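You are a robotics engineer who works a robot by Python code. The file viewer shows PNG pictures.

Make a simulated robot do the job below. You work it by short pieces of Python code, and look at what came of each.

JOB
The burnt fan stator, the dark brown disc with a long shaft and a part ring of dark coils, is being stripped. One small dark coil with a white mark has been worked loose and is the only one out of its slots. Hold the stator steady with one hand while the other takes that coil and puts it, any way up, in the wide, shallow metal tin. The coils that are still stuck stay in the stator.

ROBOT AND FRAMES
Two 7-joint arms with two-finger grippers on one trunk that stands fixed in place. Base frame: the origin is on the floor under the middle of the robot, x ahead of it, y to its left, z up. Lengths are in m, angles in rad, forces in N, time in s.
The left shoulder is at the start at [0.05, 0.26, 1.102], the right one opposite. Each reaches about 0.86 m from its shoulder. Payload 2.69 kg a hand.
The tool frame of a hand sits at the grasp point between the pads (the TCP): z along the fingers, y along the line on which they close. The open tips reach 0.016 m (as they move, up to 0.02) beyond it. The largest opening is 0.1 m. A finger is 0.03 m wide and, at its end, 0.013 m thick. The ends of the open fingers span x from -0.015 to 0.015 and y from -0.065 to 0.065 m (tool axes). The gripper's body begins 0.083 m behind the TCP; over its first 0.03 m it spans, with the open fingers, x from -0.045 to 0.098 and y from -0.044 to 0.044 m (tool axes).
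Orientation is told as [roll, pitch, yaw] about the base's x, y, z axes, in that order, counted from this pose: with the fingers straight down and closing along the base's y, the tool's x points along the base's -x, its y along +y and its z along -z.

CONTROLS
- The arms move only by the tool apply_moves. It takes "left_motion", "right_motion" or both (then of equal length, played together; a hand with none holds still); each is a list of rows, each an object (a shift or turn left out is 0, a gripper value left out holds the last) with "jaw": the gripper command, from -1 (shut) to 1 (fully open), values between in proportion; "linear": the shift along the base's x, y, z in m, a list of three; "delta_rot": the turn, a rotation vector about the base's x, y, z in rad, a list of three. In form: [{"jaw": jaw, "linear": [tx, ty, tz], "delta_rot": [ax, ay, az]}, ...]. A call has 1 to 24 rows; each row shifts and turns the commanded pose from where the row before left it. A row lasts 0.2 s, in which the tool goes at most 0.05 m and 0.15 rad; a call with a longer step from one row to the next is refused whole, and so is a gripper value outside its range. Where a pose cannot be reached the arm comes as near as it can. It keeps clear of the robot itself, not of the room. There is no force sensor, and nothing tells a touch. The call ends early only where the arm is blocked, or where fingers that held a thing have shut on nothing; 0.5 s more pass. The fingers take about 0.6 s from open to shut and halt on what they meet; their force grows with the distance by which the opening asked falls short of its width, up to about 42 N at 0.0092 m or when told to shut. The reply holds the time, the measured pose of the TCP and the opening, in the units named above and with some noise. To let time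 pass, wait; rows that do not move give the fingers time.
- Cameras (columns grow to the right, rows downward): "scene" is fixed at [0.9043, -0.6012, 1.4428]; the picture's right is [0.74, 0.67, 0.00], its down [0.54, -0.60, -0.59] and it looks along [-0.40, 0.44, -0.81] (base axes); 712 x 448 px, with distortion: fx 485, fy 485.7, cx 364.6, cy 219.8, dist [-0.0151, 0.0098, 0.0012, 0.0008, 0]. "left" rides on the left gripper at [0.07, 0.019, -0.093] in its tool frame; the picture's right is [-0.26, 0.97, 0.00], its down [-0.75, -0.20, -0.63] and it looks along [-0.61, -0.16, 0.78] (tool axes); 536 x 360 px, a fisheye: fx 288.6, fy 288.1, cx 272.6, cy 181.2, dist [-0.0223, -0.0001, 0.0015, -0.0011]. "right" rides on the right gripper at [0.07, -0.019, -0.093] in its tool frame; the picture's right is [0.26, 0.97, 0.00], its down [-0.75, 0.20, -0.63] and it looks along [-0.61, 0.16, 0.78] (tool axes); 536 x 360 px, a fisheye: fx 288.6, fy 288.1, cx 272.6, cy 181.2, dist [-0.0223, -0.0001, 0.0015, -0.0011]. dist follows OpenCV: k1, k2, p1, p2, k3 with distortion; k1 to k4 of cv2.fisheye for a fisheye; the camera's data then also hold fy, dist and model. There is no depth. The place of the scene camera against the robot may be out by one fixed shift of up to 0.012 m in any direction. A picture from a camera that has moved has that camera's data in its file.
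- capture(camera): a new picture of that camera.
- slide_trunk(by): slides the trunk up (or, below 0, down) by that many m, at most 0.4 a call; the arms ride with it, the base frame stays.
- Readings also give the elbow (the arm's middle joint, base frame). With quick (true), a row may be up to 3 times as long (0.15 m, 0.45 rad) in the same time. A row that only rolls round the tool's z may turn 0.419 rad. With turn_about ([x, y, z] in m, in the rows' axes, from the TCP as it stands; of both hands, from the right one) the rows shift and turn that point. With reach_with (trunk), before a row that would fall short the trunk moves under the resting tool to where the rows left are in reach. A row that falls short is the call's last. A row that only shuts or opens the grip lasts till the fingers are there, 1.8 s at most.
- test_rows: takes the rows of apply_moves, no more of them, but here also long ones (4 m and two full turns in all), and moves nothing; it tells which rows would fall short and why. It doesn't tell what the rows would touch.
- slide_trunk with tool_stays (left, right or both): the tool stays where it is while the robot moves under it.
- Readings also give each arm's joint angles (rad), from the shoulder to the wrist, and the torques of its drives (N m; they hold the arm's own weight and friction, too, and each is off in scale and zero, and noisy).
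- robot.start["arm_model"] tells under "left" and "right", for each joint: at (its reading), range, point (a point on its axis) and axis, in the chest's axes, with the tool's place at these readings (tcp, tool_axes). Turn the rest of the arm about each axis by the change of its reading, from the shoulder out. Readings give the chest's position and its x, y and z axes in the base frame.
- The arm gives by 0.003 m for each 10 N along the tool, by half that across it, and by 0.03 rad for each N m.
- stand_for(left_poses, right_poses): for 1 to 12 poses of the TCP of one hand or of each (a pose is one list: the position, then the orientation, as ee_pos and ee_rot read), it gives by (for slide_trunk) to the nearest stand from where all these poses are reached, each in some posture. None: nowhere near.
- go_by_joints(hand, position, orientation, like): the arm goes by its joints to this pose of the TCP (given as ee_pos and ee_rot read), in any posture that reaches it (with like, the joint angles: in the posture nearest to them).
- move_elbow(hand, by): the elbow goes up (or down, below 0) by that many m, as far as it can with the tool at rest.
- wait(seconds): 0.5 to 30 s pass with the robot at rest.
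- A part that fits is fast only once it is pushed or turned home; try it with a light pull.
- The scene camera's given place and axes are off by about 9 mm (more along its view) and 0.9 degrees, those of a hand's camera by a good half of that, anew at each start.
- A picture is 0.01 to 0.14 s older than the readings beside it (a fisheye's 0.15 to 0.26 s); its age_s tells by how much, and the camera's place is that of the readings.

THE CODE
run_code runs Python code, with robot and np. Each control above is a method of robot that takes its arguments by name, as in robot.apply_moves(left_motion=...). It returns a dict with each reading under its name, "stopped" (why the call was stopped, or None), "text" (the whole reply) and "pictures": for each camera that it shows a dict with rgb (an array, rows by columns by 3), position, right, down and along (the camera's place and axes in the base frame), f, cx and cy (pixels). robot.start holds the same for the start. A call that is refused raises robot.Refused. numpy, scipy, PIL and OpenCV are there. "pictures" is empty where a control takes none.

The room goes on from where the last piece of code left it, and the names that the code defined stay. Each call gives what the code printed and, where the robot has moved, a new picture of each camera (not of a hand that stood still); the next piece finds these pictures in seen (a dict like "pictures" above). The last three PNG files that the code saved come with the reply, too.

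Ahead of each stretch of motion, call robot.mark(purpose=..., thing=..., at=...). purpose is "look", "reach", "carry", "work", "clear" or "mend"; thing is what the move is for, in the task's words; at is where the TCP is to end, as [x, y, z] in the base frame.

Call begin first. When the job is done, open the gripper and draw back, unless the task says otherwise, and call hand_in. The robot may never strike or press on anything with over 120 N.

Request:
begin()

```text
The code runs in /workdir/runs/start0.
time: 0.0
left_ee_pos: [0.5133, 0.0084, 0.956]
left_ee_rot: [0.0, -0.001, 0.002]
left_opening: 0.1
left_joint angles: [1.422, 0.12, -1.175, 1.36, 1.337, -1.902, 1.171]
left_joint torques: [20.57, -0.53, 4.5, 1.74, 0.19, -0.32, 0.04]
left_elbow: [0.3785, 0.2812, 1.0619]
right_ee_pos: [0.4801, -0.3857, 1.0102]
right_ee_rot: [0.003, 0.001, -0.001]
right_opening: 0.0999
right_joint angles: [1.388, 1.033, -0.981, 1.684, -1.621, 2.011, -2.531]
right_joint torques: [17.98, 2.48, 5.8, 0.21, 0.01, -0.03, 0.0]
right_elbow: [0.2308, -0.5356, 1.08]
trunk travel left (down, up): [-0.16, 0.162]
chest position: [-0.0008, -0.0012, 1.1027]
chest axes: [[1.0, -0.0002, 0.0], [0.0002, 1.0, 0.0], [0.0, 0.0, 1.0]]
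at 0 s; pictures: scene, right, left
```

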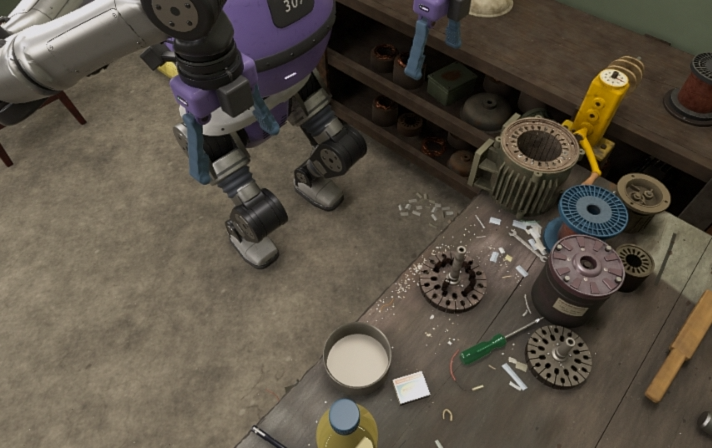

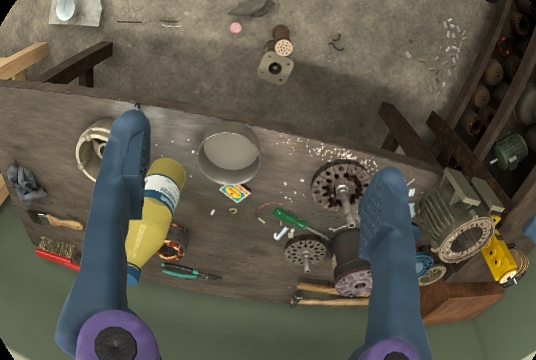

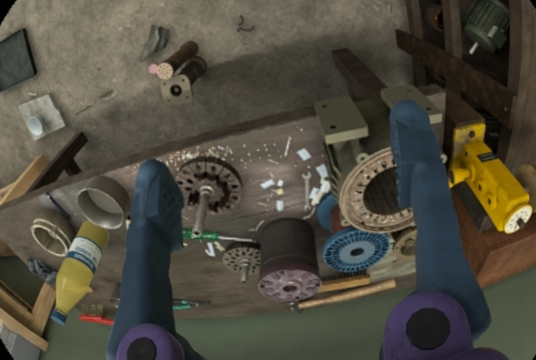

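```python
from PIL import Image
import cv2
S=robot.start
print(S.keys())
for k,p in S['pictures'].items():
    print(k,{a:(b if a!='rgb' else b.shape) for a,b in p.items()})
print(S['arm_model'])
def crop(p,box,name,s=6):
    im=Image.fromarray(p['rgb']).crop(box); im=im.resize((im.width*s,im.height*s),Image.BICUBIC); im.save(name)
P=S['pictures']
crop(P['scene'],(400,230,510,330),'a.png',9)
crop(P['right'],(295,140,395,240),'b.png',9)
crop(P['left'],(160,140,260,240),'c.png',9)
```

```text
dict_keys(['stopped', 'text', 'time', 'left_ee_pos', 'left_ee_rot', 'left_opening', 'left_joint angles', 'left_joint torques', 'left_elbow', 'right_ee_pos', 'right_ee_rot', 'right_opening', 'right_joint angles', 'right_joint torques', 'right_elbow', 'trunk travel left (down, up)', 'chest position', 'chest axes', 'pictures', 'arm_model'])
scene {'position': array([ 0.9043, -0.6012,  1.4428]), 'right': array([0.7416, 0.6708, 0.    ]), 'down': array([ 0.5411, -0.5982, -0.5911]), 'along': array([-0.3965,  0.4383, -0.8066]), 'f': 485.0, 'cx': 364.6, 'cy': 219.8, 'fy': 485.7, 'dist': array([-0.0151,  0.0098,  0.0012,  0.0008,  0.    ]), 'model': 'radial', 'age_s': 0.108, 'rgb': (448, 712, 3)}
right {'position': array([ 0.4115, -0.4047,  1.1037]), 'right': array([-2.574e-01,  9.663e-01, -3.000e-04]), 'down': array([0.7513, 0.2003, 0.6288]), 'along': array([ 0.6077,  0.1616, -0.7776]), 'f': 288.6, 'cx': 272.6, 'cy': 181.2, 'fy': 288.1, 'dist': array([-0.0223, -0.0001,  0.0015, -0.0011]), 'model': 'fisheye', 'age_s': 0.152, 'rgb': (360, 536, 3)}
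left {'position': array([0.443 , 0.0277, 1.0497]), 'right': array([ 0.2581,  0.9661, -0.0015]), 'down': array([ 0.7512, -0.1997,  0.6292]), 'along': array([ 0.6076, -0.1635, -0.7772]), 'f': 288.6, 'cx': 272.6, 'cy': 181.2, 'fy': 288.1, 'dist': array([-0.0223, -0.0001,  0.0015, -0.0011]), 'model': 'fisheye', 'age_s': 0.19, 'rgb': (360, 536, 3)}
{'left': {'at': [1.42297, 0.11956, -1.1753, 1.35926, 1.33657, -1.90293, 1.17199], 'range': [[-1.15192, 2.96706], [-0.40143, 2.56563], [-2.56563, 2.56563], [0.03491, 2.51327], [-2.86234, 2.86234], [-2.00713, 2.00713], [-3.00197, 3.00197]], 'point': [[0.05, 0.1914, 0.0], [0.05, 0.26, 0.0], [0.1472, 0.2718, -0.0145], [0.3774, 0.2811, -0.0409], [0.4336, 0.1981, -0.0119], [0.5137, 0.0086, 0.059], [0.5137, 0.0086, 0.004]], 'axis': [[0.0, -1.0, 0.0], [0.1472, 0.0, 0.9891], [-0.982, -0.1193, 0.1462], [-0.0904, -0.3825, -0.9195], [-0.3682, 0.8707, -0.326], [-0.9211, -0.3894, 0.0001], [0.0001, -0.0001, 1.0]], 'slides': [False, False, False, False, False, False, False], 'tcp': [0.5137, 0.0086, -0.146], 'tool_axes': [[-1.0, -0.0012, 0.0001], [-0.0012, 1.0, 0.0001], [-0.0001, 0.0001, -1.0]]}, 'right': {'at': [1.38736, 1.03358, -0.98018, 1.68354, -1.62124, 2.00992, -2.5302], 'range': [[-1.15192, 2.96706], [-0.40143, 2.56563], [-2.56563, 2.56563], [0.03491, 2.51327], [-2.86234, 2.86234], [-2.00713, 2.00713], [-3.00197, 3.00197]], 'point': [[0.05, -0.1914, 0.0], [0.05, -0.26, 0.0], [0.0998, -0.3451, -0.0092], [0.2321, -0.535, -0.0224], [0.3198, -0.498, 0.0202], [0.4812, -0.3851, 0.1127], [0.4812, -0.3851, 0.0577]], 'axis': [[0.0, -1.0, 0.0], [-0.1824, 0.0, -0.9832], [0.5031, -0.8592, -0.0933], [-0.319, -0.285, 0.9039], [0.7415, 0.519, 0.4253], [-0.5735, 0.8192, 0.0001], [0.0, 0.0001, -1.0]], 'slides': [False, False, False, False, False, False, False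], 'tcp': [0.4812, -0.385, -0.0923], 'tool_axes': [[-1.0, 0.0007, 0.0], [0.0007, 1.0, 0.0001], [0.0, 0.0001, -1.0]]}}
at 0 s; pictures: a.png, b.png, c.png
```

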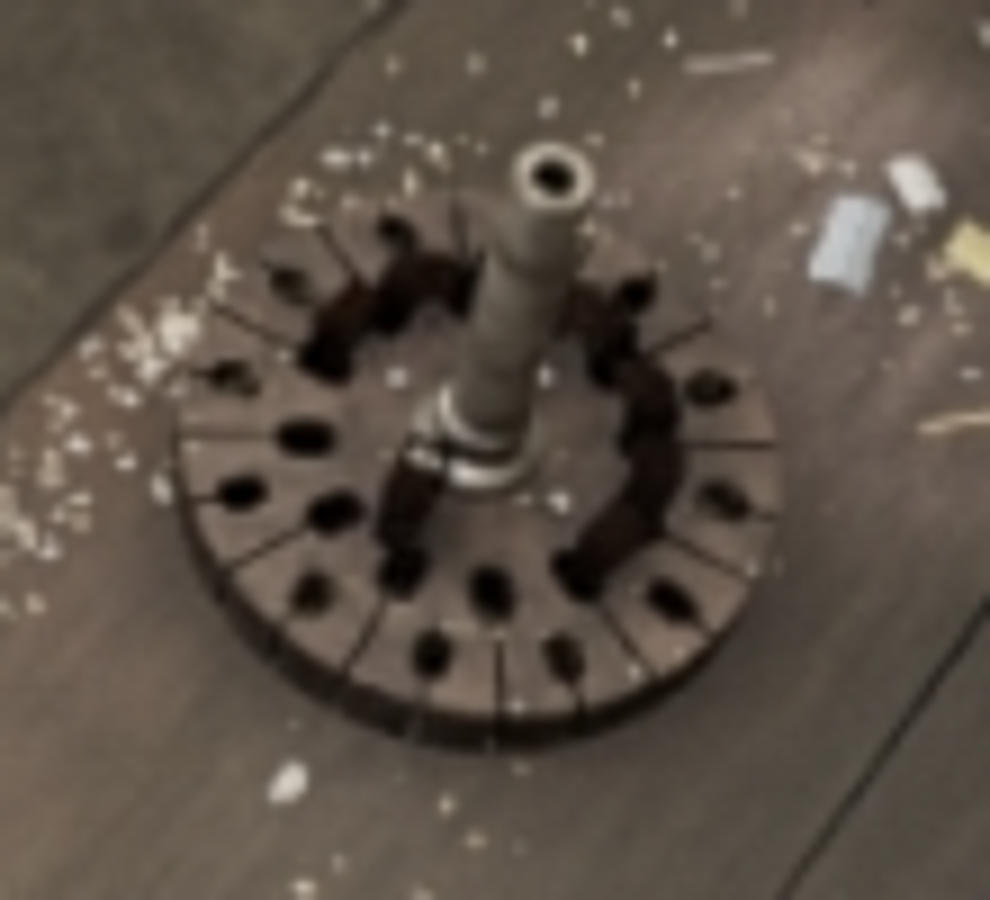

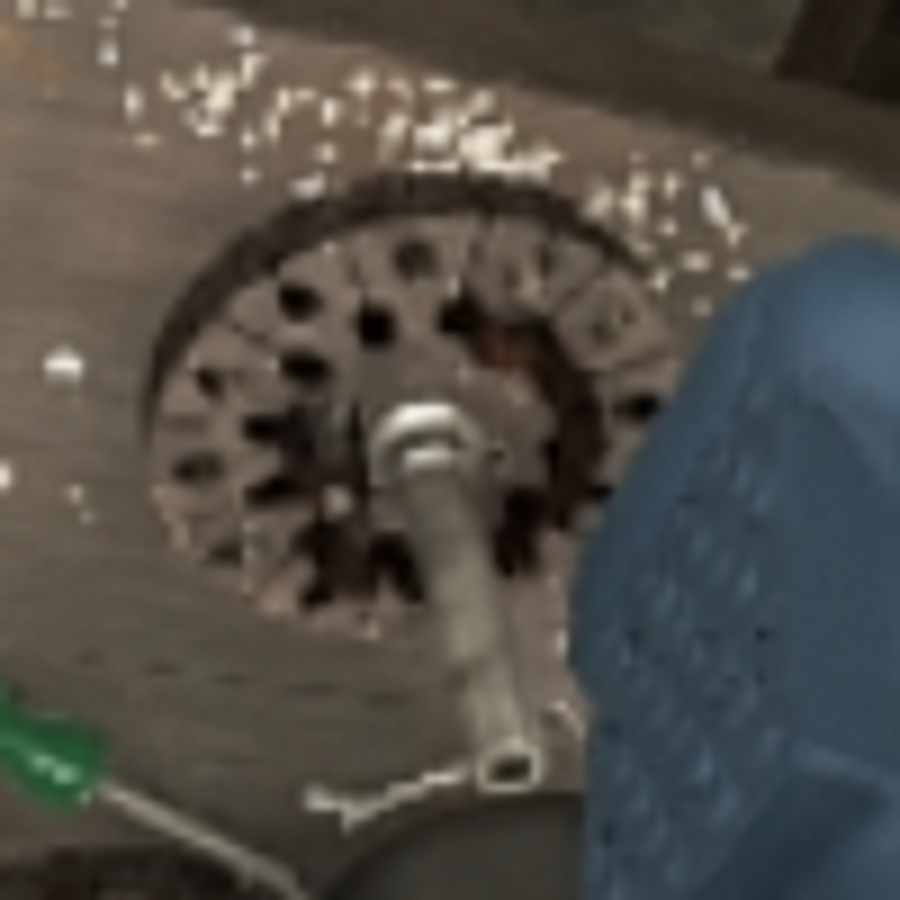

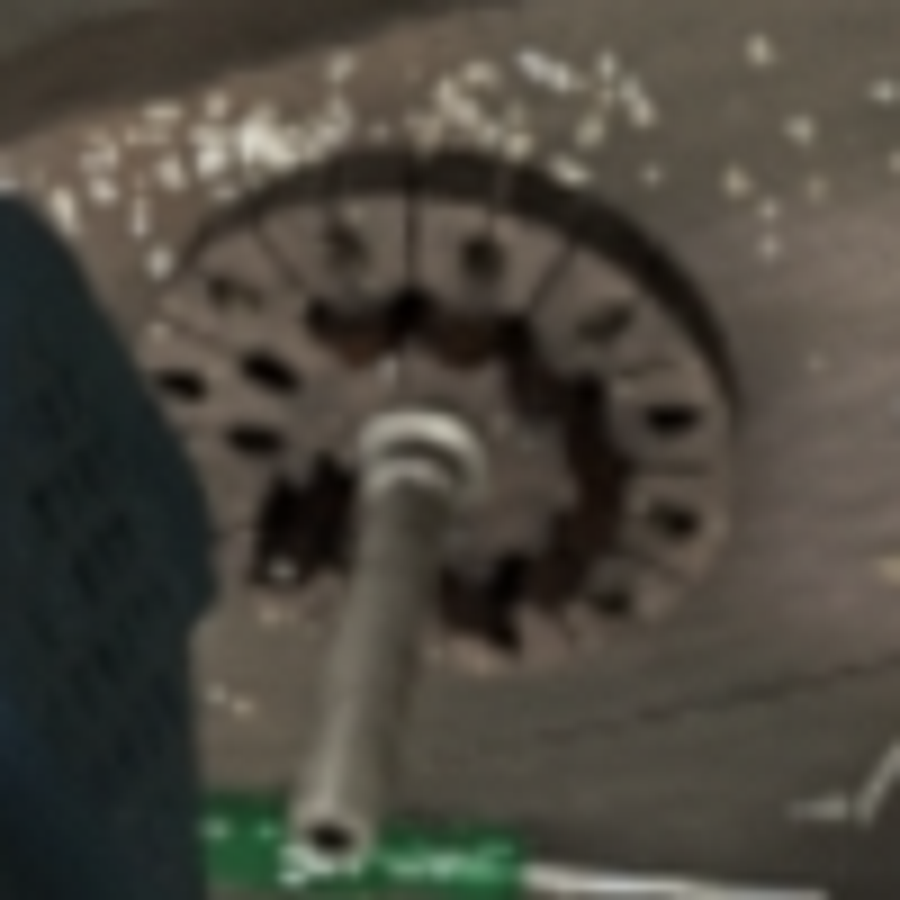

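```python
from scipy.spatial.transform import Rotation as Rot
def K(p): return np.array([[p['f'],0,p['cx']],[0,p['fy'],p['cy']],[0,0,1.]])
def Rc(p): return np.stack([p['right'],p['down'],p['along']],1)
def ray(p,uv):
    a=np.array(uv,float).reshape(-1,1,2)
    if p['model']=='fisheye': n=cv2.fisheye.undistortPoints(a,K(p),np.array(p['dist'],float))
    else: n=cv2.undistortPoints(a,K(p),np.array(p['dist'],float))
    d=Rc(p)@np.array([*n.ravel(),1]); return d/np.linalg.norm(d)
def proj(p,X):
    X=np.atleast_2d(X); c=(X-p['position'])@Rc(p)
    if p['model']=='fisheye': u,_=cv2.fisheye.projectPoints(c.reshape(-1,1,3),np.zeros(3),np.zeros(3),K(p),np.array(p['dist'],float))
    else: u,_=cv2.projectPoints(c.reshape(-1,1,3),np.zeros(3),np.zeros(3),K(p),np.array(p['dist'],float))
    return u.reshape(-1,2)
def tri(obs):
    A=np.zeros((3,3));b=np.zeros(3)
    for p,uv in obs:
        d=ray(p,uv);M=np.eye(3)-np.outer(d,d);A+=M;b+=M@p['position']
    X=np.linalg.solve(A,b)
    return X,[np.round(proj(p,X)[0]-uv,1) for p,uv in obs]
def onz(p,uv,z):
    d=ray(p,uv); return p['position']+d*(z-p['position'][2])/d[2]
def c(x0,y0,s): return lambda u,v:(x0+(u+.5)/s-.5,y0+(v+.5)/s-.5)
a=c(400,230,9);b=c(295,140,9);l=c(160,140,9)
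sc,ri,le=P['scene'],P['right'],P['left']
np.set_printoptions(precision=4,suppress=True)
print('shaft top',tri([(sc,a(553,177)),(ri,b(510,766)),(le,l(327,836))]))
print('shaft top hands',tri([(ri,b(510,766)),(le,l(327,836))]))
print('mark',tri([(sc,a(425,455)),(ri,b(337,497)),(le,l(283,568))]))
print('mark hands',tri([(ri,b(337,497)),(le,l(283,568))]))
print('hole1',tri([(sc,a(305,437)),(ri,b(375,325)),(le,l(270,372))]))
print('hole2',tri([(sc,a(337,512)),(ri,b(305,368)),(le,l(252,438))]))
print('hole3',tri([(sc,a(240,492)),(ri,b(298,300)),(le,l(182,383))]))
crop(sc,(300,300,440,448),'a.png',6)
crop(ri,(180,110,280,210),'b.png',8)
crop(sc,(400,100,712,400),'c.png',3)
```

```text
shaft top (array([ 0.7323, -0.1732,  0.7679]), [array([0.3, 0.9]), array([ 1.1, -0.5]), array([-0.6,  0.7])])
shaft top hands (array([ 0.7347, -0.1735,  0.7657]), [array([ 0.1, -0.6]), array([0.1, 0.7])])
mark (array([ 0.7322, -0.198 ,  0.6951]), [array([-0.5,  1.4]), array([ 1.6, -0.4]), array([-0.2,  1. ])])
mark hands (array([ 0.7349, -0.1993,  0.6915]), [array([ 0.1, -0.7]), array([0.2, 0.8])])
hole1 (array([ 0.7055, -0.1952,  0.6671]), [array([-0.2,  1.2]), array([ 1.5, -0.5]), array([-0.4,  0.9])])
hole2 (array([ 0.7203, -0.2057,  0.6678]), [array([-0.7,  1.4]), array([ 1.6, -0.4]), array([-0.1,  1.1])])
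hole3 (array([ 0.7034, -0.2143,  0.6673]), [array([-0.3,  1.3]), array([ 1.6, -0.5]), array([-0.3,  1. ])])
at 0 s; pictures: a.png, b.png, c.png
```

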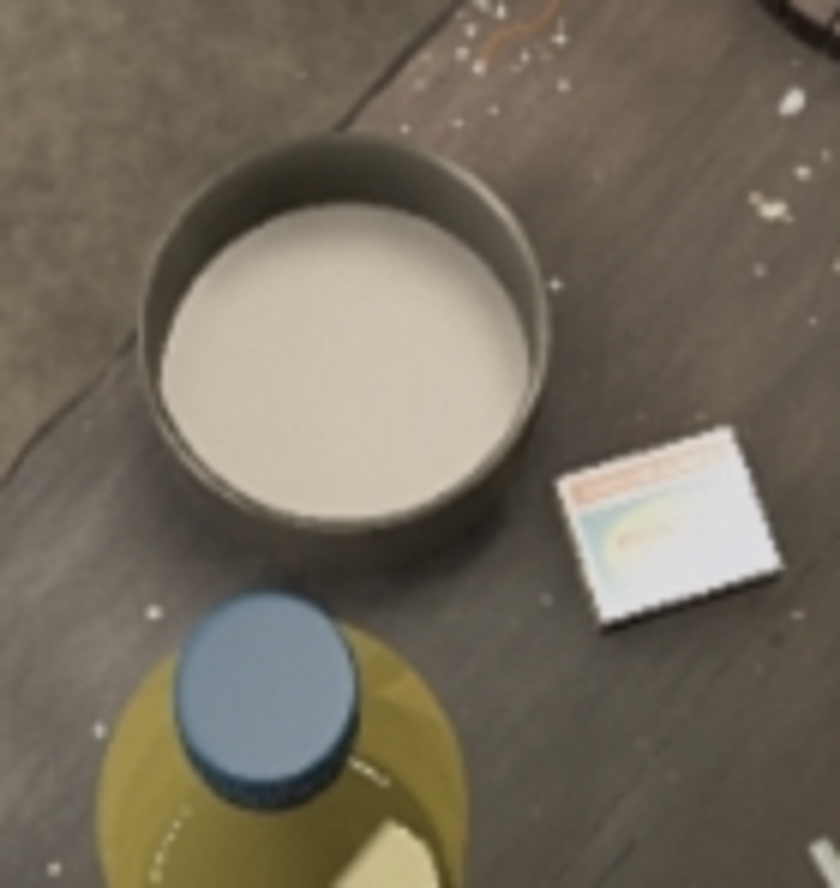

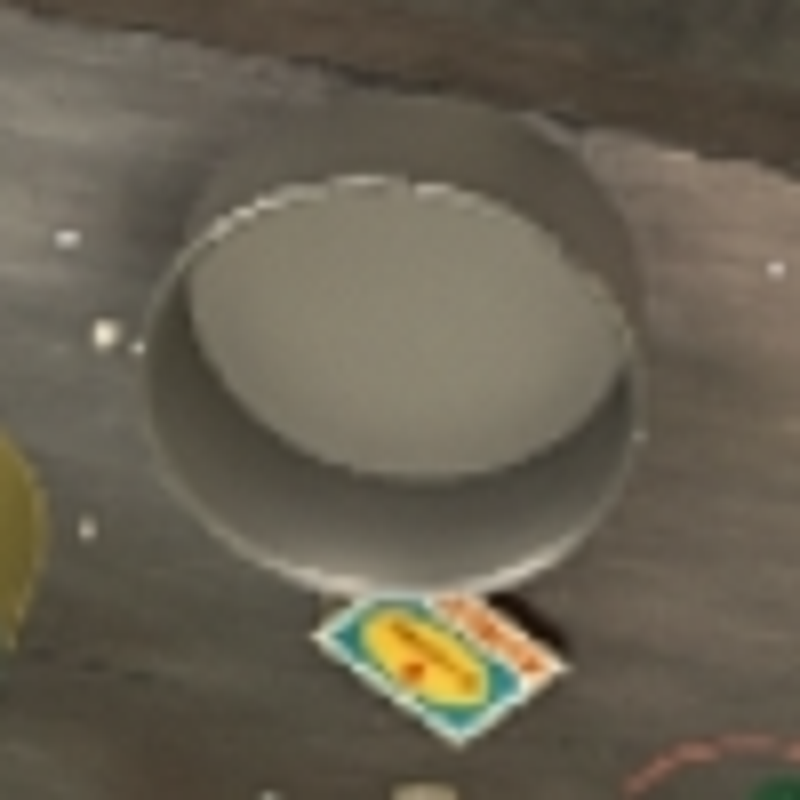

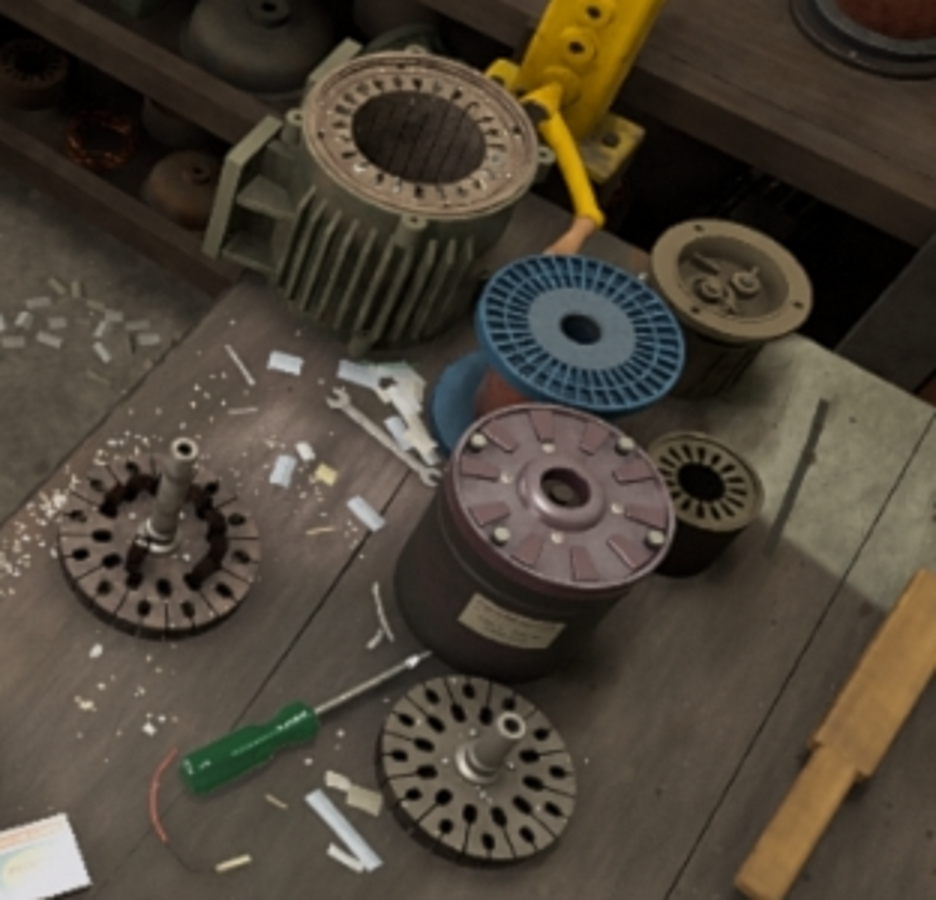

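```python
def cap(cam,n=8):
    ims=[]
    for i in range(n):
        r=robot.capture(camera=cam); p=r['pictures'][cam]; ims.append(p['rgb'].astype(float))
    p=dict(p); p['fl']=np.mean(ims,0); p['rgb']=np.clip(p['fl'],0,255).astype(np.uint8); return p
def crop(p,box,name,s=6,g=1.0,pts=None):
    f=p.get('fl',p['rgb']).astype(np.float32)[box[1]:box[3],box[0]:box[2]]
    f=cv2.resize(f,None,fx=s,fy=s,interpolation=cv2.INTER_CUBIC)
    f=(np.clip(f/255,0,1)**g*255).astype(np.uint8).copy()
    if pts is not None:
        for u in proj(p,np.array(pts,float)):
            cv2.circle(f,(int((u[0]-box[0]+.5)*s),int((u[1]-box[1]+.5)*s)),2,(0,255,0),-1)
    Image.fromarray(f).save(name)
sc0,ri0,le0=cap('scene'),cap('right'),cap('left')
crop(sc0,(425,255,485,315),'a.png',15,0.55)
crop(ri0,(310,160,370,220),'b.png',15,0.55)
crop(le0,(175,165,235,225),'c.png',15,0.55)
print(robot.capture(camera='scene')['text'])
t=c(300,300,6);tr=c(180,110,8);k=c(400,100,3)
print('tin rim c',tri([(sc,t(344,328)),(ri,tr(395,385)),(le,(103,205))]))
print('matchbox',tri([(sc,t(783,568)),(ri,tr(461,745))]))
print('bottle top',tri([(sc,t(266,686)),(ri,(133,277)),(le,(58,320))]))
print('purple top',tri([(sc,k(563,487)),(ri,(353,283)),(le,(290,287))]))
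print('blue top',tri([(sc,k(580,328)),(le,(357,251))]))
print('motor top',tri([(sc,k(420,135)),(le,(390,192))]))
print('chip',tri([(sc,a(288,782)),(ri,b(62,365))]))
print('shaft2',tri([(sc,k(511,723)),(ri,(307,270)),(le,(244,281))]))
```

```text
taken
tin rim c (array([ 0.7032, -0.4009,  0.6855]), [array([-1.5,  2.2]), array([ 3.2, -0.9]), array([-0.4,  1.6])])
matchbox (array([ 0.8263, -0.3671,  0.6702]), [array([-1.9,  1.6]), array([1.6, 0.9])])
bottle top (array([ 0.7932, -0.5146,  0.9074]), [array([-2.2, -0.9]), array([-0.6,  1. ]), array([ 1.2, -0.3])])
purple top (array([ 0.9045, -0.0706,  0.7791]), [array([1.9, 5.3]), array([5.7, 0.4]), array([-4.1,  0.2])])
blue top (array([0.8545, 0.065 , 0.7586]), [array([ 1.4, -0.9]), array([-1.2, -0.9])])
motor top (array([0.7083, 0.1146, 0.7824]), [array([ 0.4, -0.2]), array([-0.5, -0.3])])
chip (array([ 0.7453, -0.2535,  0.6556]), [array([-1.2,  1.2]), array([1.2, 0.7])])
shaft2 (array([ 0.9459, -0.1732,  0.7266]), [array([0.3, 2.2]), array([2. , 0.2]), array([-1.2,  0.2])])
at 0 s; pictures: a.png, b.png, c.png
```

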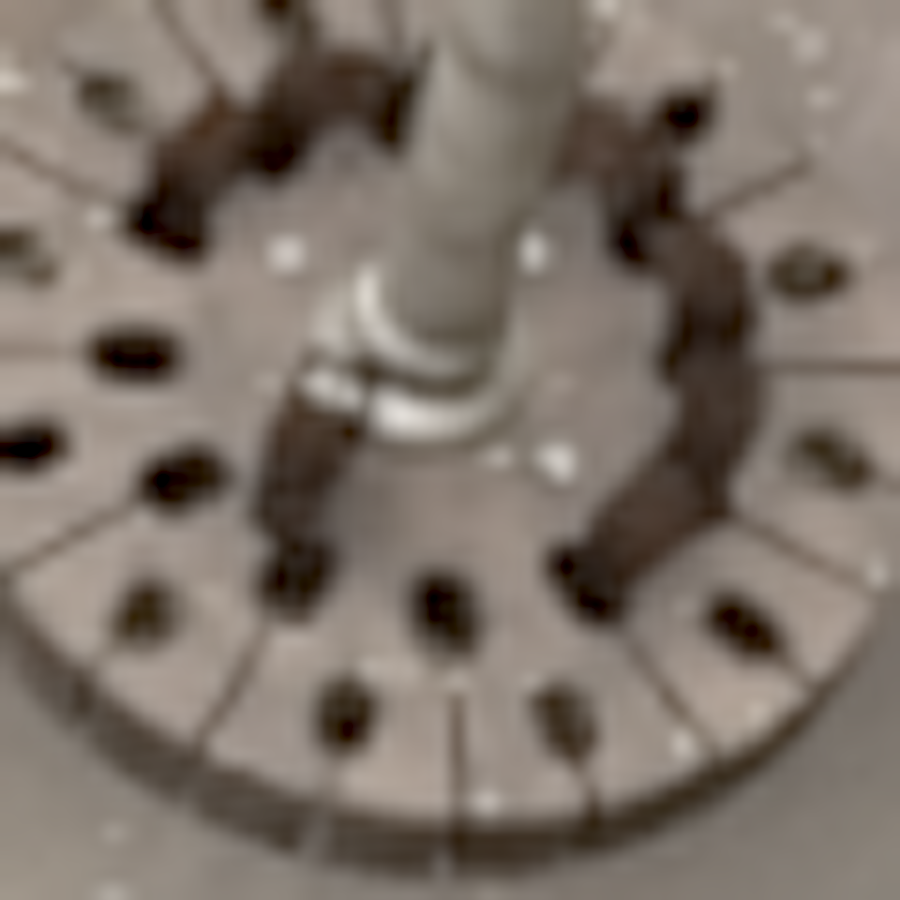

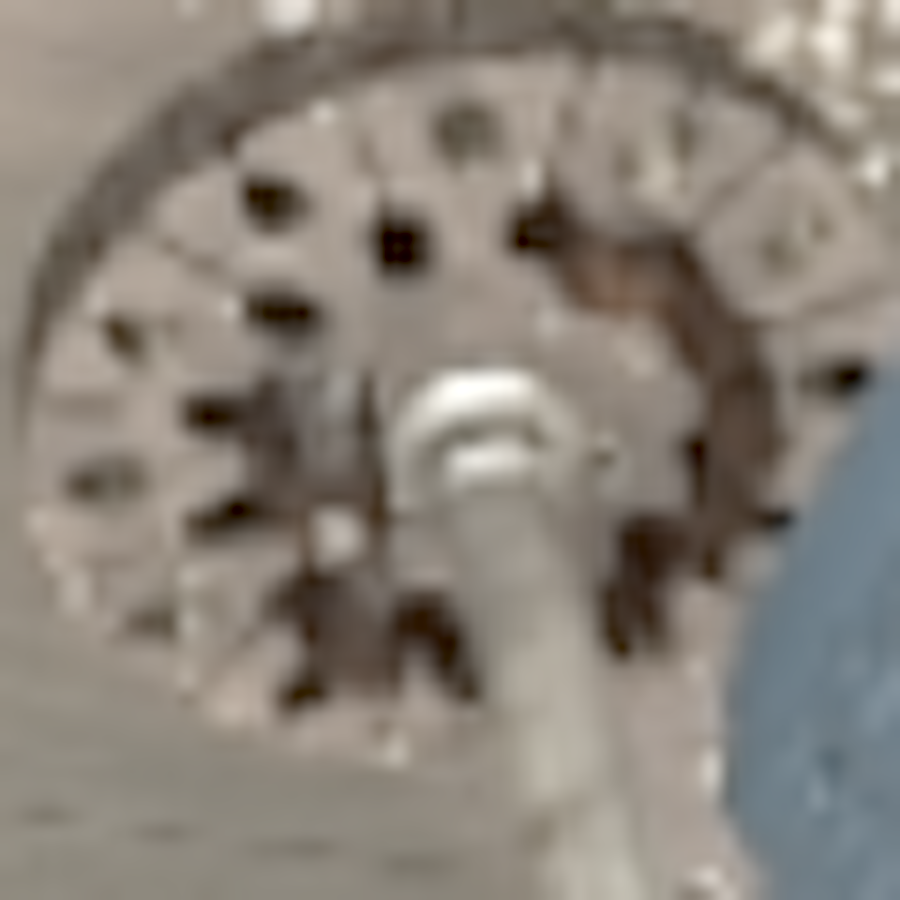

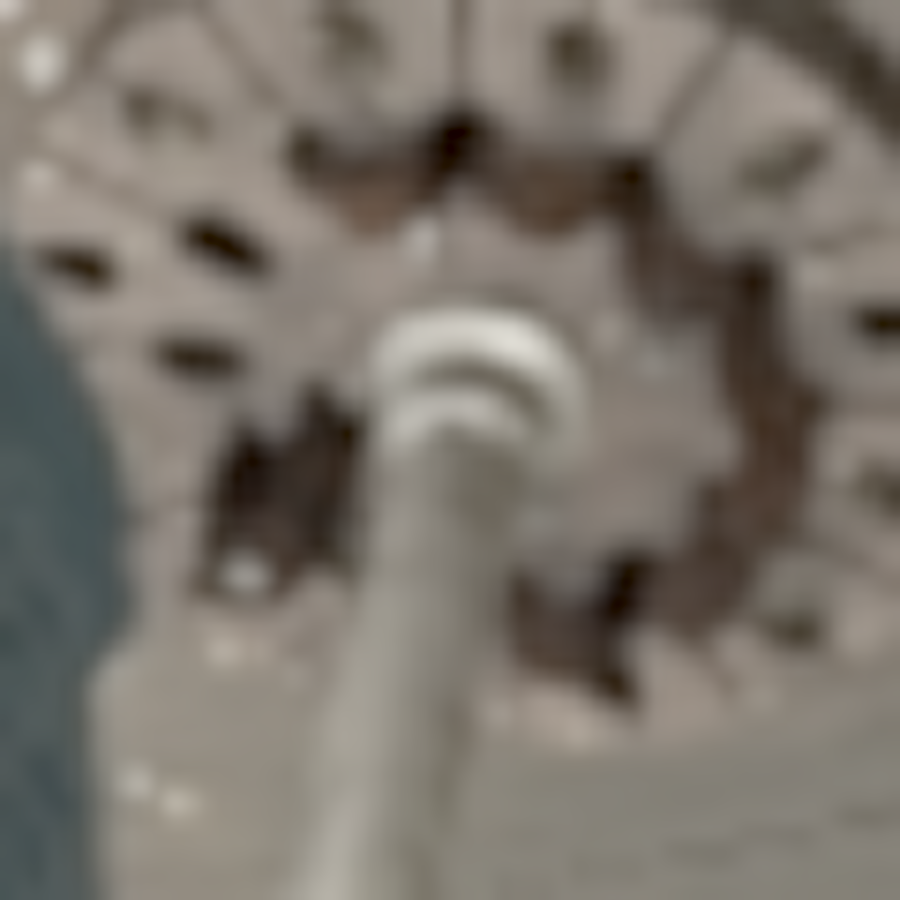

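```python
A=c(425,255,15);B=c(310,160,15);L=c(175,165,15)
print('coil base',tri([(ri,B(335,385)),(le,L(330,410))]))
print('coil mark',tri([(ri,B(338,533)),(le,L(243,573))]))
print('h1',tri([(ri,B(400,245)),(le,L(222,245))]))
print('h2',tri([(ri,B(283,312)),(le,L(200,358))]))
for uv in [(215,412),(225,517)]:
    X=onz(ri,B(*uv),0.664); u=proj(le,X)[0]; print(X,(u-[175,165]+.5)*15)
crop(le0,(290,70,536,270),'a.png',4,0.7)
AM=S['arm_model']
def fk(h,q,cz):
    m=AM[h];R=np.eye(3);t=np.zeros(3);pts=[]
    for i in range(7):
        ax=np.array(m['axis'][i]);ax/=np.linalg.norm(ax);p=np.array(m['point'][i])
        pts.append(R@p+t+[0,0,cz])
        Ri=Rot.from_rotvec(ax*(q[i]-m['at'][i])).as_matrix()
        t=R@(p-Ri@p)+t;R=R@Ri
    return R@np.array(m['tcp'])+t+[0,0,cz],R@np.array(m['tool_axes']).T,pts
R0=np.diag([-1.,1,-1])
def rpy2R(r): return Rot.from_euler('xyz',r).as_matrix()@R0
def R2rpy(R): return Rot.from_matrix(R@R0).as_euler('xyz')
def tool(az,el,roll=0):
    # z points toward azimuth az, el below horizontal; roll 0: camera (+x) underneath
    az,el,roll=np.radians([az,el,roll])
    return Rot.from_euler('z',az).as_matrix()@Rot.from_euler('y',-(np.pi/2-el)).as_matrix()@R0@Rot.from_euler('z',roll).as_matrix()
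pl=np.array(AM['left']['point']);print(np.linalg.norm(pl[3]-pl[1]),np.linalg.norm(pl[5]-pl[3]))
for az in (-20,-35,-50,-60):
  for el in (10,20,30,40):
    for roll in (0,180):
        r=robot.stand_for(left_poses=[[0.733,-0.173,0.745,*R2rpy(tool(az,el,roll))]])
        print(az,el,roll,r['text'][:150].replace('\n',' '))
```

```text
coil base (array([ 0.7349, -0.1948,  0.6625]), [array([ 0. , -0.3]), array([0.1, 0.3])])
coil mark (array([ 0.7346, -0.1994,  0.6924]), [array([ 0.1, -0.8]), array([0.2, 0.9])])
h1 (array([ 0.708 , -0.1965,  0.6638]), [array([ 0.2, -0.8]), array([0.2, 0.9])])
h2 (array([ 0.7234, -0.2072,  0.6633]), [array([ 0.1, -0.6]), array([0.2, 0.7])])
[ 0.7431 -0.2096  0.664 ] [251.5481 493.007 ]
[ 0.7604 -0.2013  0.664 ] [367.1375 580.024 ]
0.330618783495433 0.3206461445269536
-20 10 0 by: None
-20 10 180 by: None
-20 20 0 by: None
-20 20 180 by: None
-20 30 0 by: None
-20 30 180 by: None
-20 40 0 by: None
-20 40 180 by: None
-35 10 0 by: None
-35 10 180 by: None
-35 20 0 by: None
-35 20 180 by: None
-35 30 0 by: None
-35 30 180 by: None
-35 40 0 by: None
-35 40 180 by: None
-50 10 0 by: None
-50 10 180 by: None
-50 20 0 by: None
-50 20 180 by: None
-50 30 0 by: None
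-50 30 180 by: None
-50 40 0 by: None
-50 40 180 by: None
-60 10 0 by: None
-60 10 180 by: None
-60 20 0 by: None
-60 20 180 by: None
-60 30 0 by: None
-60 30 180 by: None
-60 40 0 by: None
-60 40 180 by: None
at 0 s; pictures: scene, a.png
```

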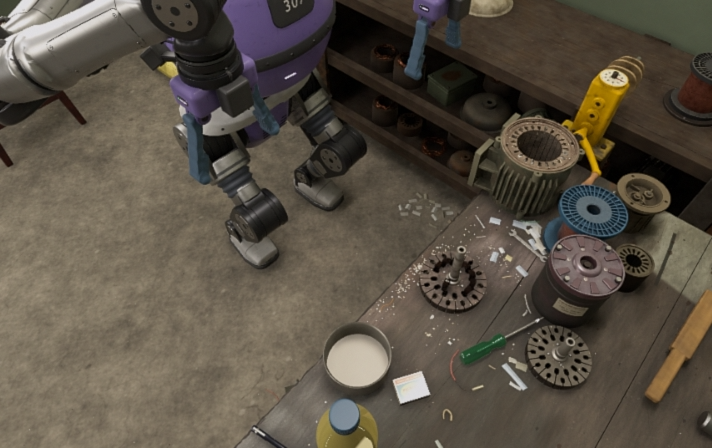

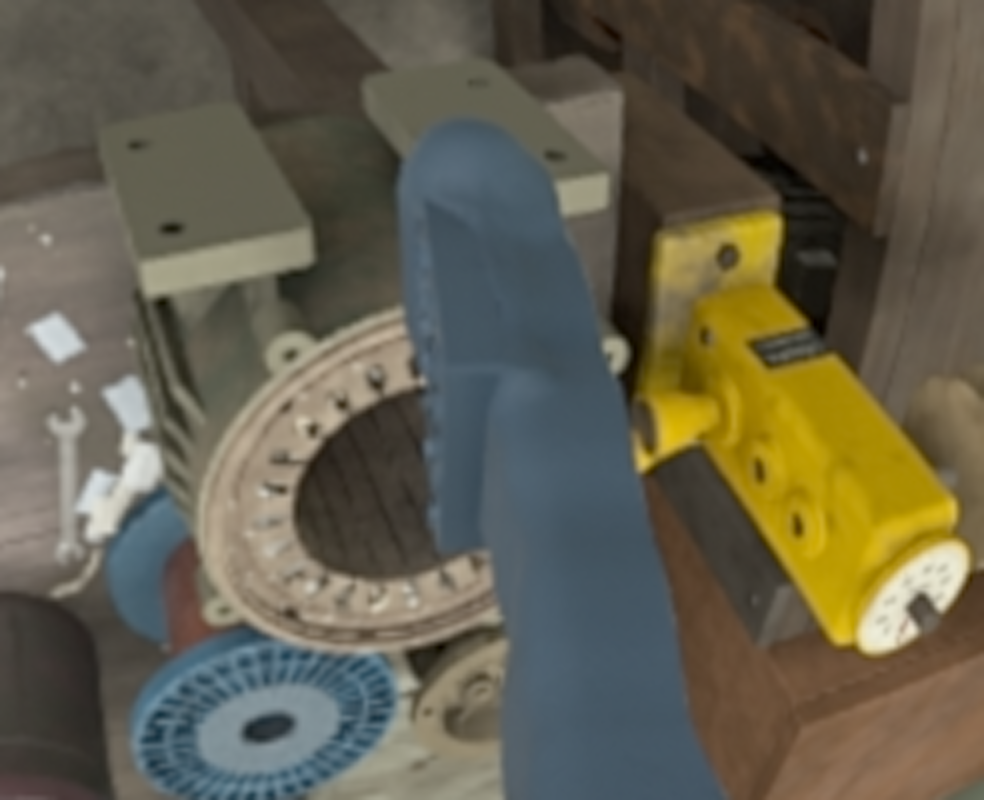

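```python
for pos in ([0.733,-0.173,0.755],[0.725,-0.168,0.755],[0.715,-0.16,0.755],[0.70,-0.15,0.755],[0.68,-0.14,0.755],[0.685,-0.14,0.675]):
  for az,el in ((-32,13),(-32,30)):
    for roll in (0,90,180,-90):
        r=robot.stand_for(left_poses=[[*pos,*R2rpy(tool(az,el,roll))]])
        print(pos,az,el,roll,r['text'][:150].replace('\n',' '))
def row_to(p0,Ra,p1,Rb): return {'linear':list(map(float,np.array(p1)-p0)),'delta_rot':list(map(float,Rot.from_matrix(Rb@Ra.T).as_rotvec()))}
for roll in (0,180):
    r=robot.test_rows(left_motion=[row_to(np.array(S['left_ee_pos']),rpy2R(S['left_ee_rot']),[0.733,-0.173,0.75],tool(-32,14,roll))])
    print(r)
```

```text
[0.733, -0.173, 0.755] -32 13 0 by: None
[0.733, -0.173, 0.755] -32 13 90 by: None
[0.733, -0.173, 0.755] -32 13 180 by: None
[0.733, -0.173, 0.755] -32 13 -90 by: None
[0.733, -0.173, 0.755] -32 30 0 by: None
[0.733, -0.173, 0.755] -32 30 90 by: None
[0.733, -0.173, 0.755] -32 30 180 by: None
[0.733, -0.173, 0.755] -32 30 -90 by: None
[0.725, -0.168, 0.755] -32 13 0 by: None
[0.725, -0.168, 0.755] -32 13 90 by: None
[0.725, -0.168, 0.755] -32 13 180 by: None
[0.725, -0.168, 0.755] -32 13 -90 by: None
[0.725, -0.168, 0.755] -32 30 0 by: None
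[0.725, -0.168, 0.755] -32 30 90 by: None
[0.725, -0.168, 0.755] -32 30 180 by: None
[0.725, -0.168, 0.755] -32 30 -90 by: None
[0.715, -0.16, 0.755] -32 13 0 by: None
[0.715, -0.16, 0.755] -32 13 90 by: None
[0.715, -0.16, 0.755] -32 13 180 by: None
[0.715, -0.16, 0.755] -32 13 -90 by: None
[0.715, -0.16, 0.755] -32 30 0 by: None
[0.715, -0.16, 0.755] -32 30 90 by: None
[0.715, -0.16, 0.755] -32 30 180 by: None
[0.715, -0.16, 0.755] -32 30 -90 by: None
[0.7, -0.15, 0.755] -32 13 0 by: -0.1
[0.7, -0.15, 0.755] -32 13 90 by: -0.1
[0.7, -0.15, 0.755] -32 13 180 by: -0.1
[0.7, -0.15, 0.755] -32 13 -90 by: -0.1
[0.7, -0.15, 0.755] -32 30 0 by: -0.1
[0.7, -0.15, 0.755] -32 30 90 by: -0.1
[0.7, -0.15, 0.755] -32 30 180 by: -0.1
[0.7, -0.15, 0.755] -32 30 -90 by: -0.1
[0.68, -0.14, 0.755] -32 13 0 by: -0.1
[0.68, -0.14, 0.755] -32 13 90 by: -0.1
[0.68, -0.14, 0.755] -32 13 180 by: -0.1
[0.68, -0.14, 0.755] -32 13 -90 by: -0.1
[0.68, -0.14, 0.755] -32 30 0 by: -0.1
[0.68, -0.14, 0.755] -32 30 90 by: -0.1
[0.68, -0.14, 0.755] -32 30 180 by: -0.1
[0.68, -0.14, 0.755] -32 30 -90 by: -0.1
[0.685, -0.14, 0.675] -32 13 0 by: -0.1
[0.685, -0.14, 0.675] -32 13 90 by: -0.1
[0.685, -0.14, 0.675] -32 13 180 by: -0.1
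[0.685, -0.14, 0.675] -32 13 -90 by: -0.1
[0.685, -0.14, 0.675] -32 30 0 by: -0.1
[0.685, -0.14, 0.675] -32 30 90 by: -0.1
[0.685, -0.14, 0.675] -32 30 180 by: -0.1
[0.685, -0.14, 0.675] -32 30 -90 by: -0.1
{'stopped': None, 'text': 'left hand would fall short: row 1 (row 1: the arm is stretched; short by 0.03 m and 0.122 rad; the last pose is in reach with the trunk moved by -0.1 m; with reach_with the robot looks for a place from which the rows are in reach)', 'left hand would fall short': 'row 1 (row 1: the arm is stretched; short by 0.03 m and 0.122 rad; the last pose is in reach with the trunk moved by -0.1 m; with reach_with the robot looks for a place from which the rows are in reach)', 'pictures': {}}
{'stopped': None, 'text': 'left hand would fall short: row 1 (row 1: joint 2 at its end (1 is at the shoulder); short by 0.035 m and 0.262 rad; the last pose is in reach with the trunk moved by -0.1 m; with reach_with the robot looks for a place from which the rows are in reach)', 'left hand would fall short': 'row 1 (row 1: joint 2 at its end (1 is at the shoulder); short by 0.035 m and 0.262 rad; the last pose is in reach with the trunk moved by -0.1 m; with reach_with the robot looks for a place from which the rows are in reach)', 'pictures': {}}
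at 0 s; pictures: scene
```

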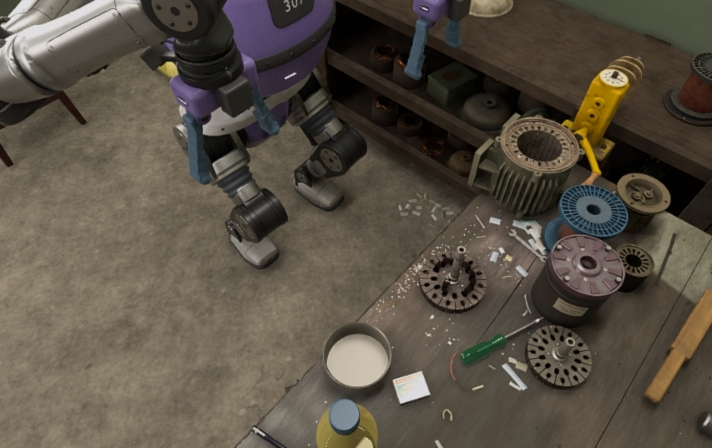

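```python
from scipy.optimize import least_squares
l4=c(290,70,4)
print('foot',tri([(sc,k(228,155)),(le,l4(140,265))]),tri([(sc,k(268,115)),(le,l4(312,228))]))
print('shelf floor',onz(sc,(470,197),0),onz(sc,(330,110),0))
print('table edge',onz(sc,(400,275),.652),onz(sc,(280,400),.652),onz(sc,(470,200),.652))
def ik(h,pos,R,cz,q0):
    rg=np.array(AM[h]['range'])
    def f(q):
        p,Rr,_=fk(h,q,cz)
        return np.r_[(p-pos)*5,Rot.from_matrix(Rr@R.T).as_rotvec(),0.003*(q-q0)]
    r=least_squares(f,np.clip(q0,rg[:,0]+.01,rg[:,1]-.01),bounds=(rg[:,0],rg[:,1]))
    return r.x,np.linalg.norm(r.fun[:6])
def simpath(h,p0,Ra,p1,Rb,cz,q,n=10):
    rv=Rot.from_matrix(Rb@Ra.T).as_rotvec()
    for s in np.linspace(0,1,n+1)[1:]:
        q,e=ik(h,p0+(p1-p0)*s,Rot.from_rotvec(rv*s).as_matrix()@Ra,cz,q)
    return q,e
cz=0.953
for az,el in((-32,15),(-32,25),(-25,20),(-40,20),(-45,20),(-40,30),(-50,20)):
    q,e=simpath('left',np.array(S['left_ee_pos'])-[0,0,.15],R0,np.array([0.733,-0.173,0.752]),tool(az,el),cz,np.array(S['left_joint angles']))
    pts=fk('left',q,cz)[2];print('L',az,el,q.round(2),round(e,4),pts[3],pts[5])
for az,el in((45,50),(55,50),(60,50),(65,50),(55,55),(60,55),(60,60)):
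    q,e=simpath('right',np.array(S['right_ee_pos'])-[0,0,.15],R0,np.array([0.734,-0.2,0.686]),tool(az,el),cz,np.array(S['right_joint angles']))
    pts=fk('right',q,cz)[2];print('R',az,el,q.round(2),round(e,4),pts[3],pts[5])
crop(sc0,(130,0,310,200),'a.png',5,0.7)
crop(ri0,(0,0,536,360),'b.png',2,0.8)
crop(le0,(0,0,536,360),'c.png',2,0.8)
```

```text
foot (array([0.6185, 0.0415, 0.7583]), [array([ 1.1, -0.4]), array([-1.5, -1. ])]) (array([0.6171, 0.0933, 0.7572]), [array([ 1.7, -0.9]), array([-2.6, -1.7])])
shelf floor [0.4213 0.5331 0.    ] [-0.3226  0.5265  0.    ]
table edge [ 0.6501 -0.2217  0.652 ] [ 0.6537 -0.525   0.652 ] [0.6442 0.0138 0.652 ]
L -32 15 [ 1.21 -0.23 -1.36  0.66  0.06 -0.35  1.13] 0.0 [0.3479 0.1642 0.8462] [ 0.5651 -0.068   0.805 ]
L -32 25 [ 1.31 -0.27 -1.43  0.59  0.59 -0.45  0.75] 0.0 [0.353  0.1537 0.8745] [ 0.5754 -0.0745  0.8386]
L -25 20 [ 1.29 -0.29 -1.49  0.61  0.21 -0.51  1.19] 0.0 [0.3489 0.1467 0.8687] [ 0.5584 -0.0916  0.8221]
L -40 20 [ 1.28 -0.21 -1.43  0.61  0.78 -0.26  0.5 ] 0.0 [0.3561 0.1707 0.8657] [ 0.5854 -0.0492  0.8221]
L -45 20 [ 1.25 -0.22 -1.28  0.56  1.21 -0.27 -0.11] 0.0001 [0.353  0.1685 0.8576] [ 0.5968 -0.0368  0.8221]
L -40 30 [ 1.31 -0.29 -1.27  0.48  1.03 -0.47  0.12] 0.0 [0.3515 0.1458 0.8795] [ 0.597  -0.0589  0.8545]
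L -50 20 [ 1.2  -0.27 -1.    0.47  1.42 -0.37 -0.64] 0.0001 [0.3465 0.1564 0.8498] [ 0.6092 -0.0254  0.8221]
R 45 50 [ 1.63  0.53 -2.08  1.22 -1.57  0.4  -3.  ] 0.2312 [ 0.3432 -0.4125  0.9619] [ 0.5933 -0.2579  0.8343]
R 55 50 [ 1.72  0.5  -2.27  1.28 -1.57  0.24 -3.  ] 0.3546 [ 0.3448 -0.4061  0.9855] [ 0.581  -0.2595  0.8259]
R 60 50 [ 1.77  0.48 -2.39  1.3  -1.57  0.14 -3.  ] 0.4126 [ 0.3465 -0.3988  0.9988] [ 0.5754 -0.2624  0.8206]
R 65 50 [ 1.82  0.43 -2.51  1.32 -1.57  0.02 -3.  ] 0.4671 [ 0.349  -0.3879  1.0123] [ 0.5707 -0.2672  0.8146]
R 55 55 [ 1.73  0.49 -2.24  1.26 -1.57  0.35 -3.  ] 0.3692 [ 0.3473 -0.4005  0.9869] [ 0.5855 -0.2481  0.8358]
R 60 55 [ 1.78  0.46 -2.36  1.29 -1.57  0.25 -3.  ] 0.426 [ 0.3485 -0.3939  1.0007] [ 0.5791 -0.2506  0.8303]
R 60 60 [ 1.78  0.44 -2.33  1.28 -1.57  0.36 -3.  ] 0.4405 [ 0.3509 -0.3881  1.0017] [ 0.583  -0.2384  0.8389]
at 0 s; pictures: a.png, b.png, c.png
```

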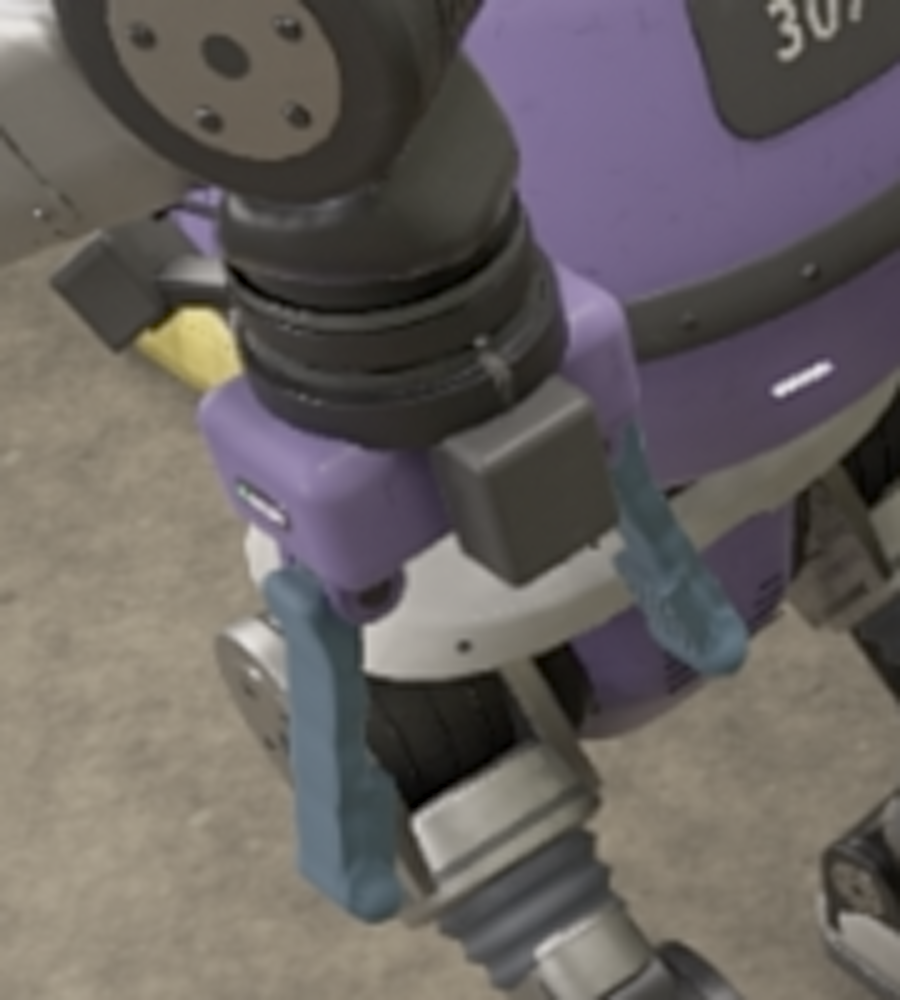

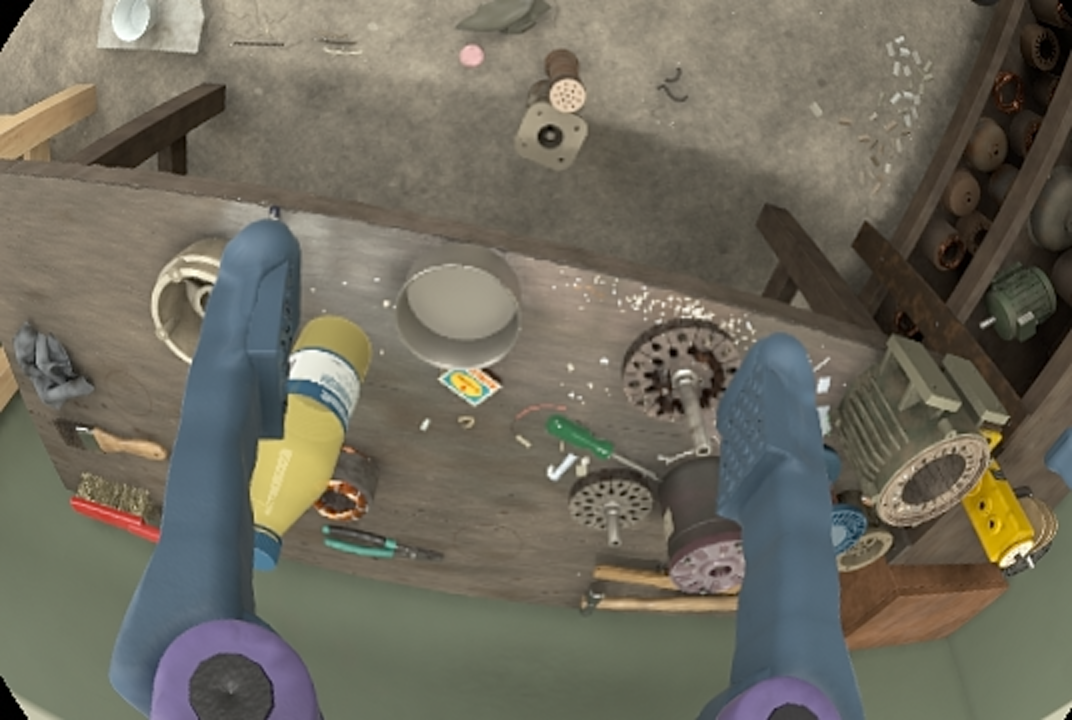

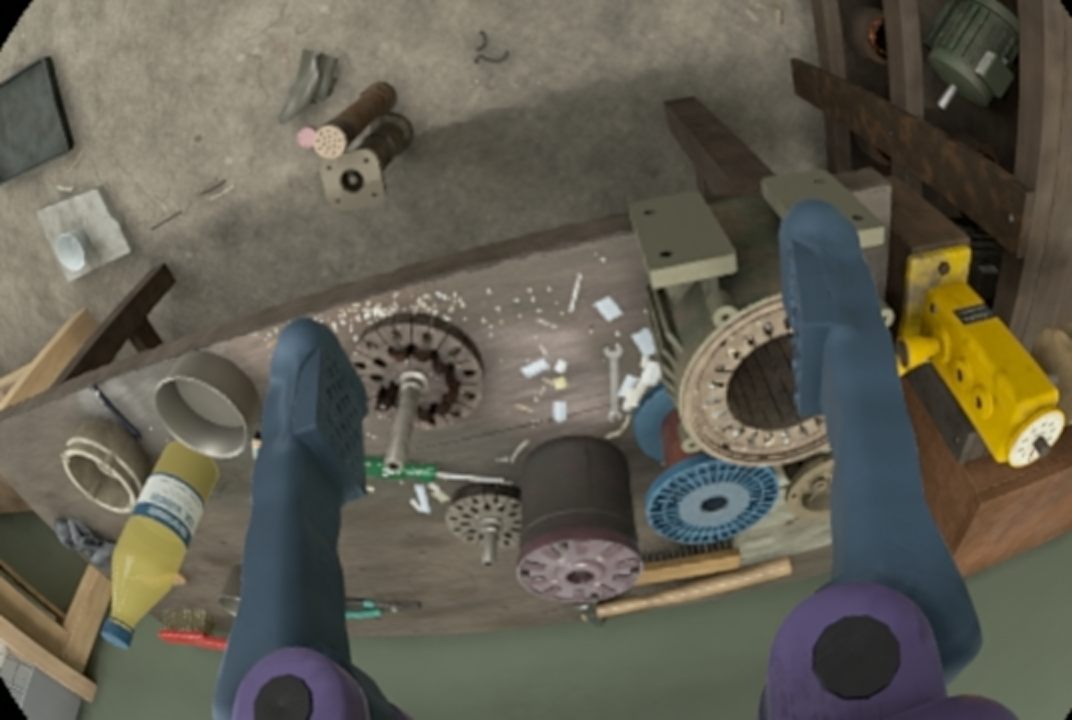

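```python
robot.mark(purpose='reach',thing='stator shaft',at=[0.733,-0.173,0.75])
st=robot.slide_trunk(by=-0.15)
print(st['text'])
def pose(h,s=None):
    s=s or st
    return np.array(s[h+'_ee_pos']),rpy2R(s[h+'_ee_rot'])
def rows(p0,Ra,p1,Rb,n,j0=None,j1=None,via=None,ease=True):
    p0=np.array(p0,float);p1=np.array(p1,float)
    rv=Rot.from_matrix(Rb@Ra.T).as_rotvec()
    u=np.linspace(0,1,n+1)
    s=(0.35*u+0.65*(3*u**2-2*u**3)) if ease else u
    cp=[p0]+[np.array(v,float) for v in (via or [])]+[p1]
    def bez(t):
        q=list(cp)
        while len(q)>1:q=[(1-t)*q[i]+t*q[i+1] for i in range(len(q)-1)]
        return q[0]
    out=[]
    for i in range(n):
        r={'linear':[float(x) for x in bez(s[i+1])-bez(s[i])],'delta_rot':[float(x) for x in rv*(s[i+1]-s[i])]}
        if j1 is not None:r['jaw']=float(j0+(j1-j0)*u[i+1])
        out.append(r)
    return out
RL=tool(-32,20);shaft=np.array([0.7335,-0.1735,0.752])
preL=shaft-0.075*RL[:,2]
rl=rows(*pose('left'),preL,RL,14,1,0.1)
print(preL,robot.test_rows(left_motion=rl)['text'])
```

```text
time: 2.4
left_ee_pos: [0.5138, 0.0089, 0.807]
left_ee_rot: [0.0, -0.001, 0.002]
left_opening: 0.1
left_joint angles: [1.428, 0.12, -1.176, 1.36, 1.342, -1.904, 1.173]
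left_joint torques: [20.53, -0.65, 3.97, 2.23, 0.08, -0.28, 0.14]
left_elbow: [0.3795, 0.2799, 0.9119]
right_ee_pos: [0.4809, -0.3851, 0.8616]
right_ee_rot: [0.003, 0.001, -0.001]
right_opening: 0.0999
right_joint angles: [1.398, 1.035, -0.988, 1.682, -1.616, 2.009, -2.529]
right_joint torques: [17.52, 2.88, 5.64, 0.53, -0.08, -0.16, -0.01]
right_elbow: [0.2315, -0.5355, 0.9334]
trunk travel left (down, up): [-0.01, 0.312]
chest position: [0.0009, 0.0007, 0.9514]
chest axes: [[1.0, 0.0, 0.0001], [0.0, 1.0, 0.0], [-0.0001, 0.0, 1.0]]
[ 0.6737 -0.1362  0.7777] every row is in reach
at 2 s; pictures: scene, right, left
```

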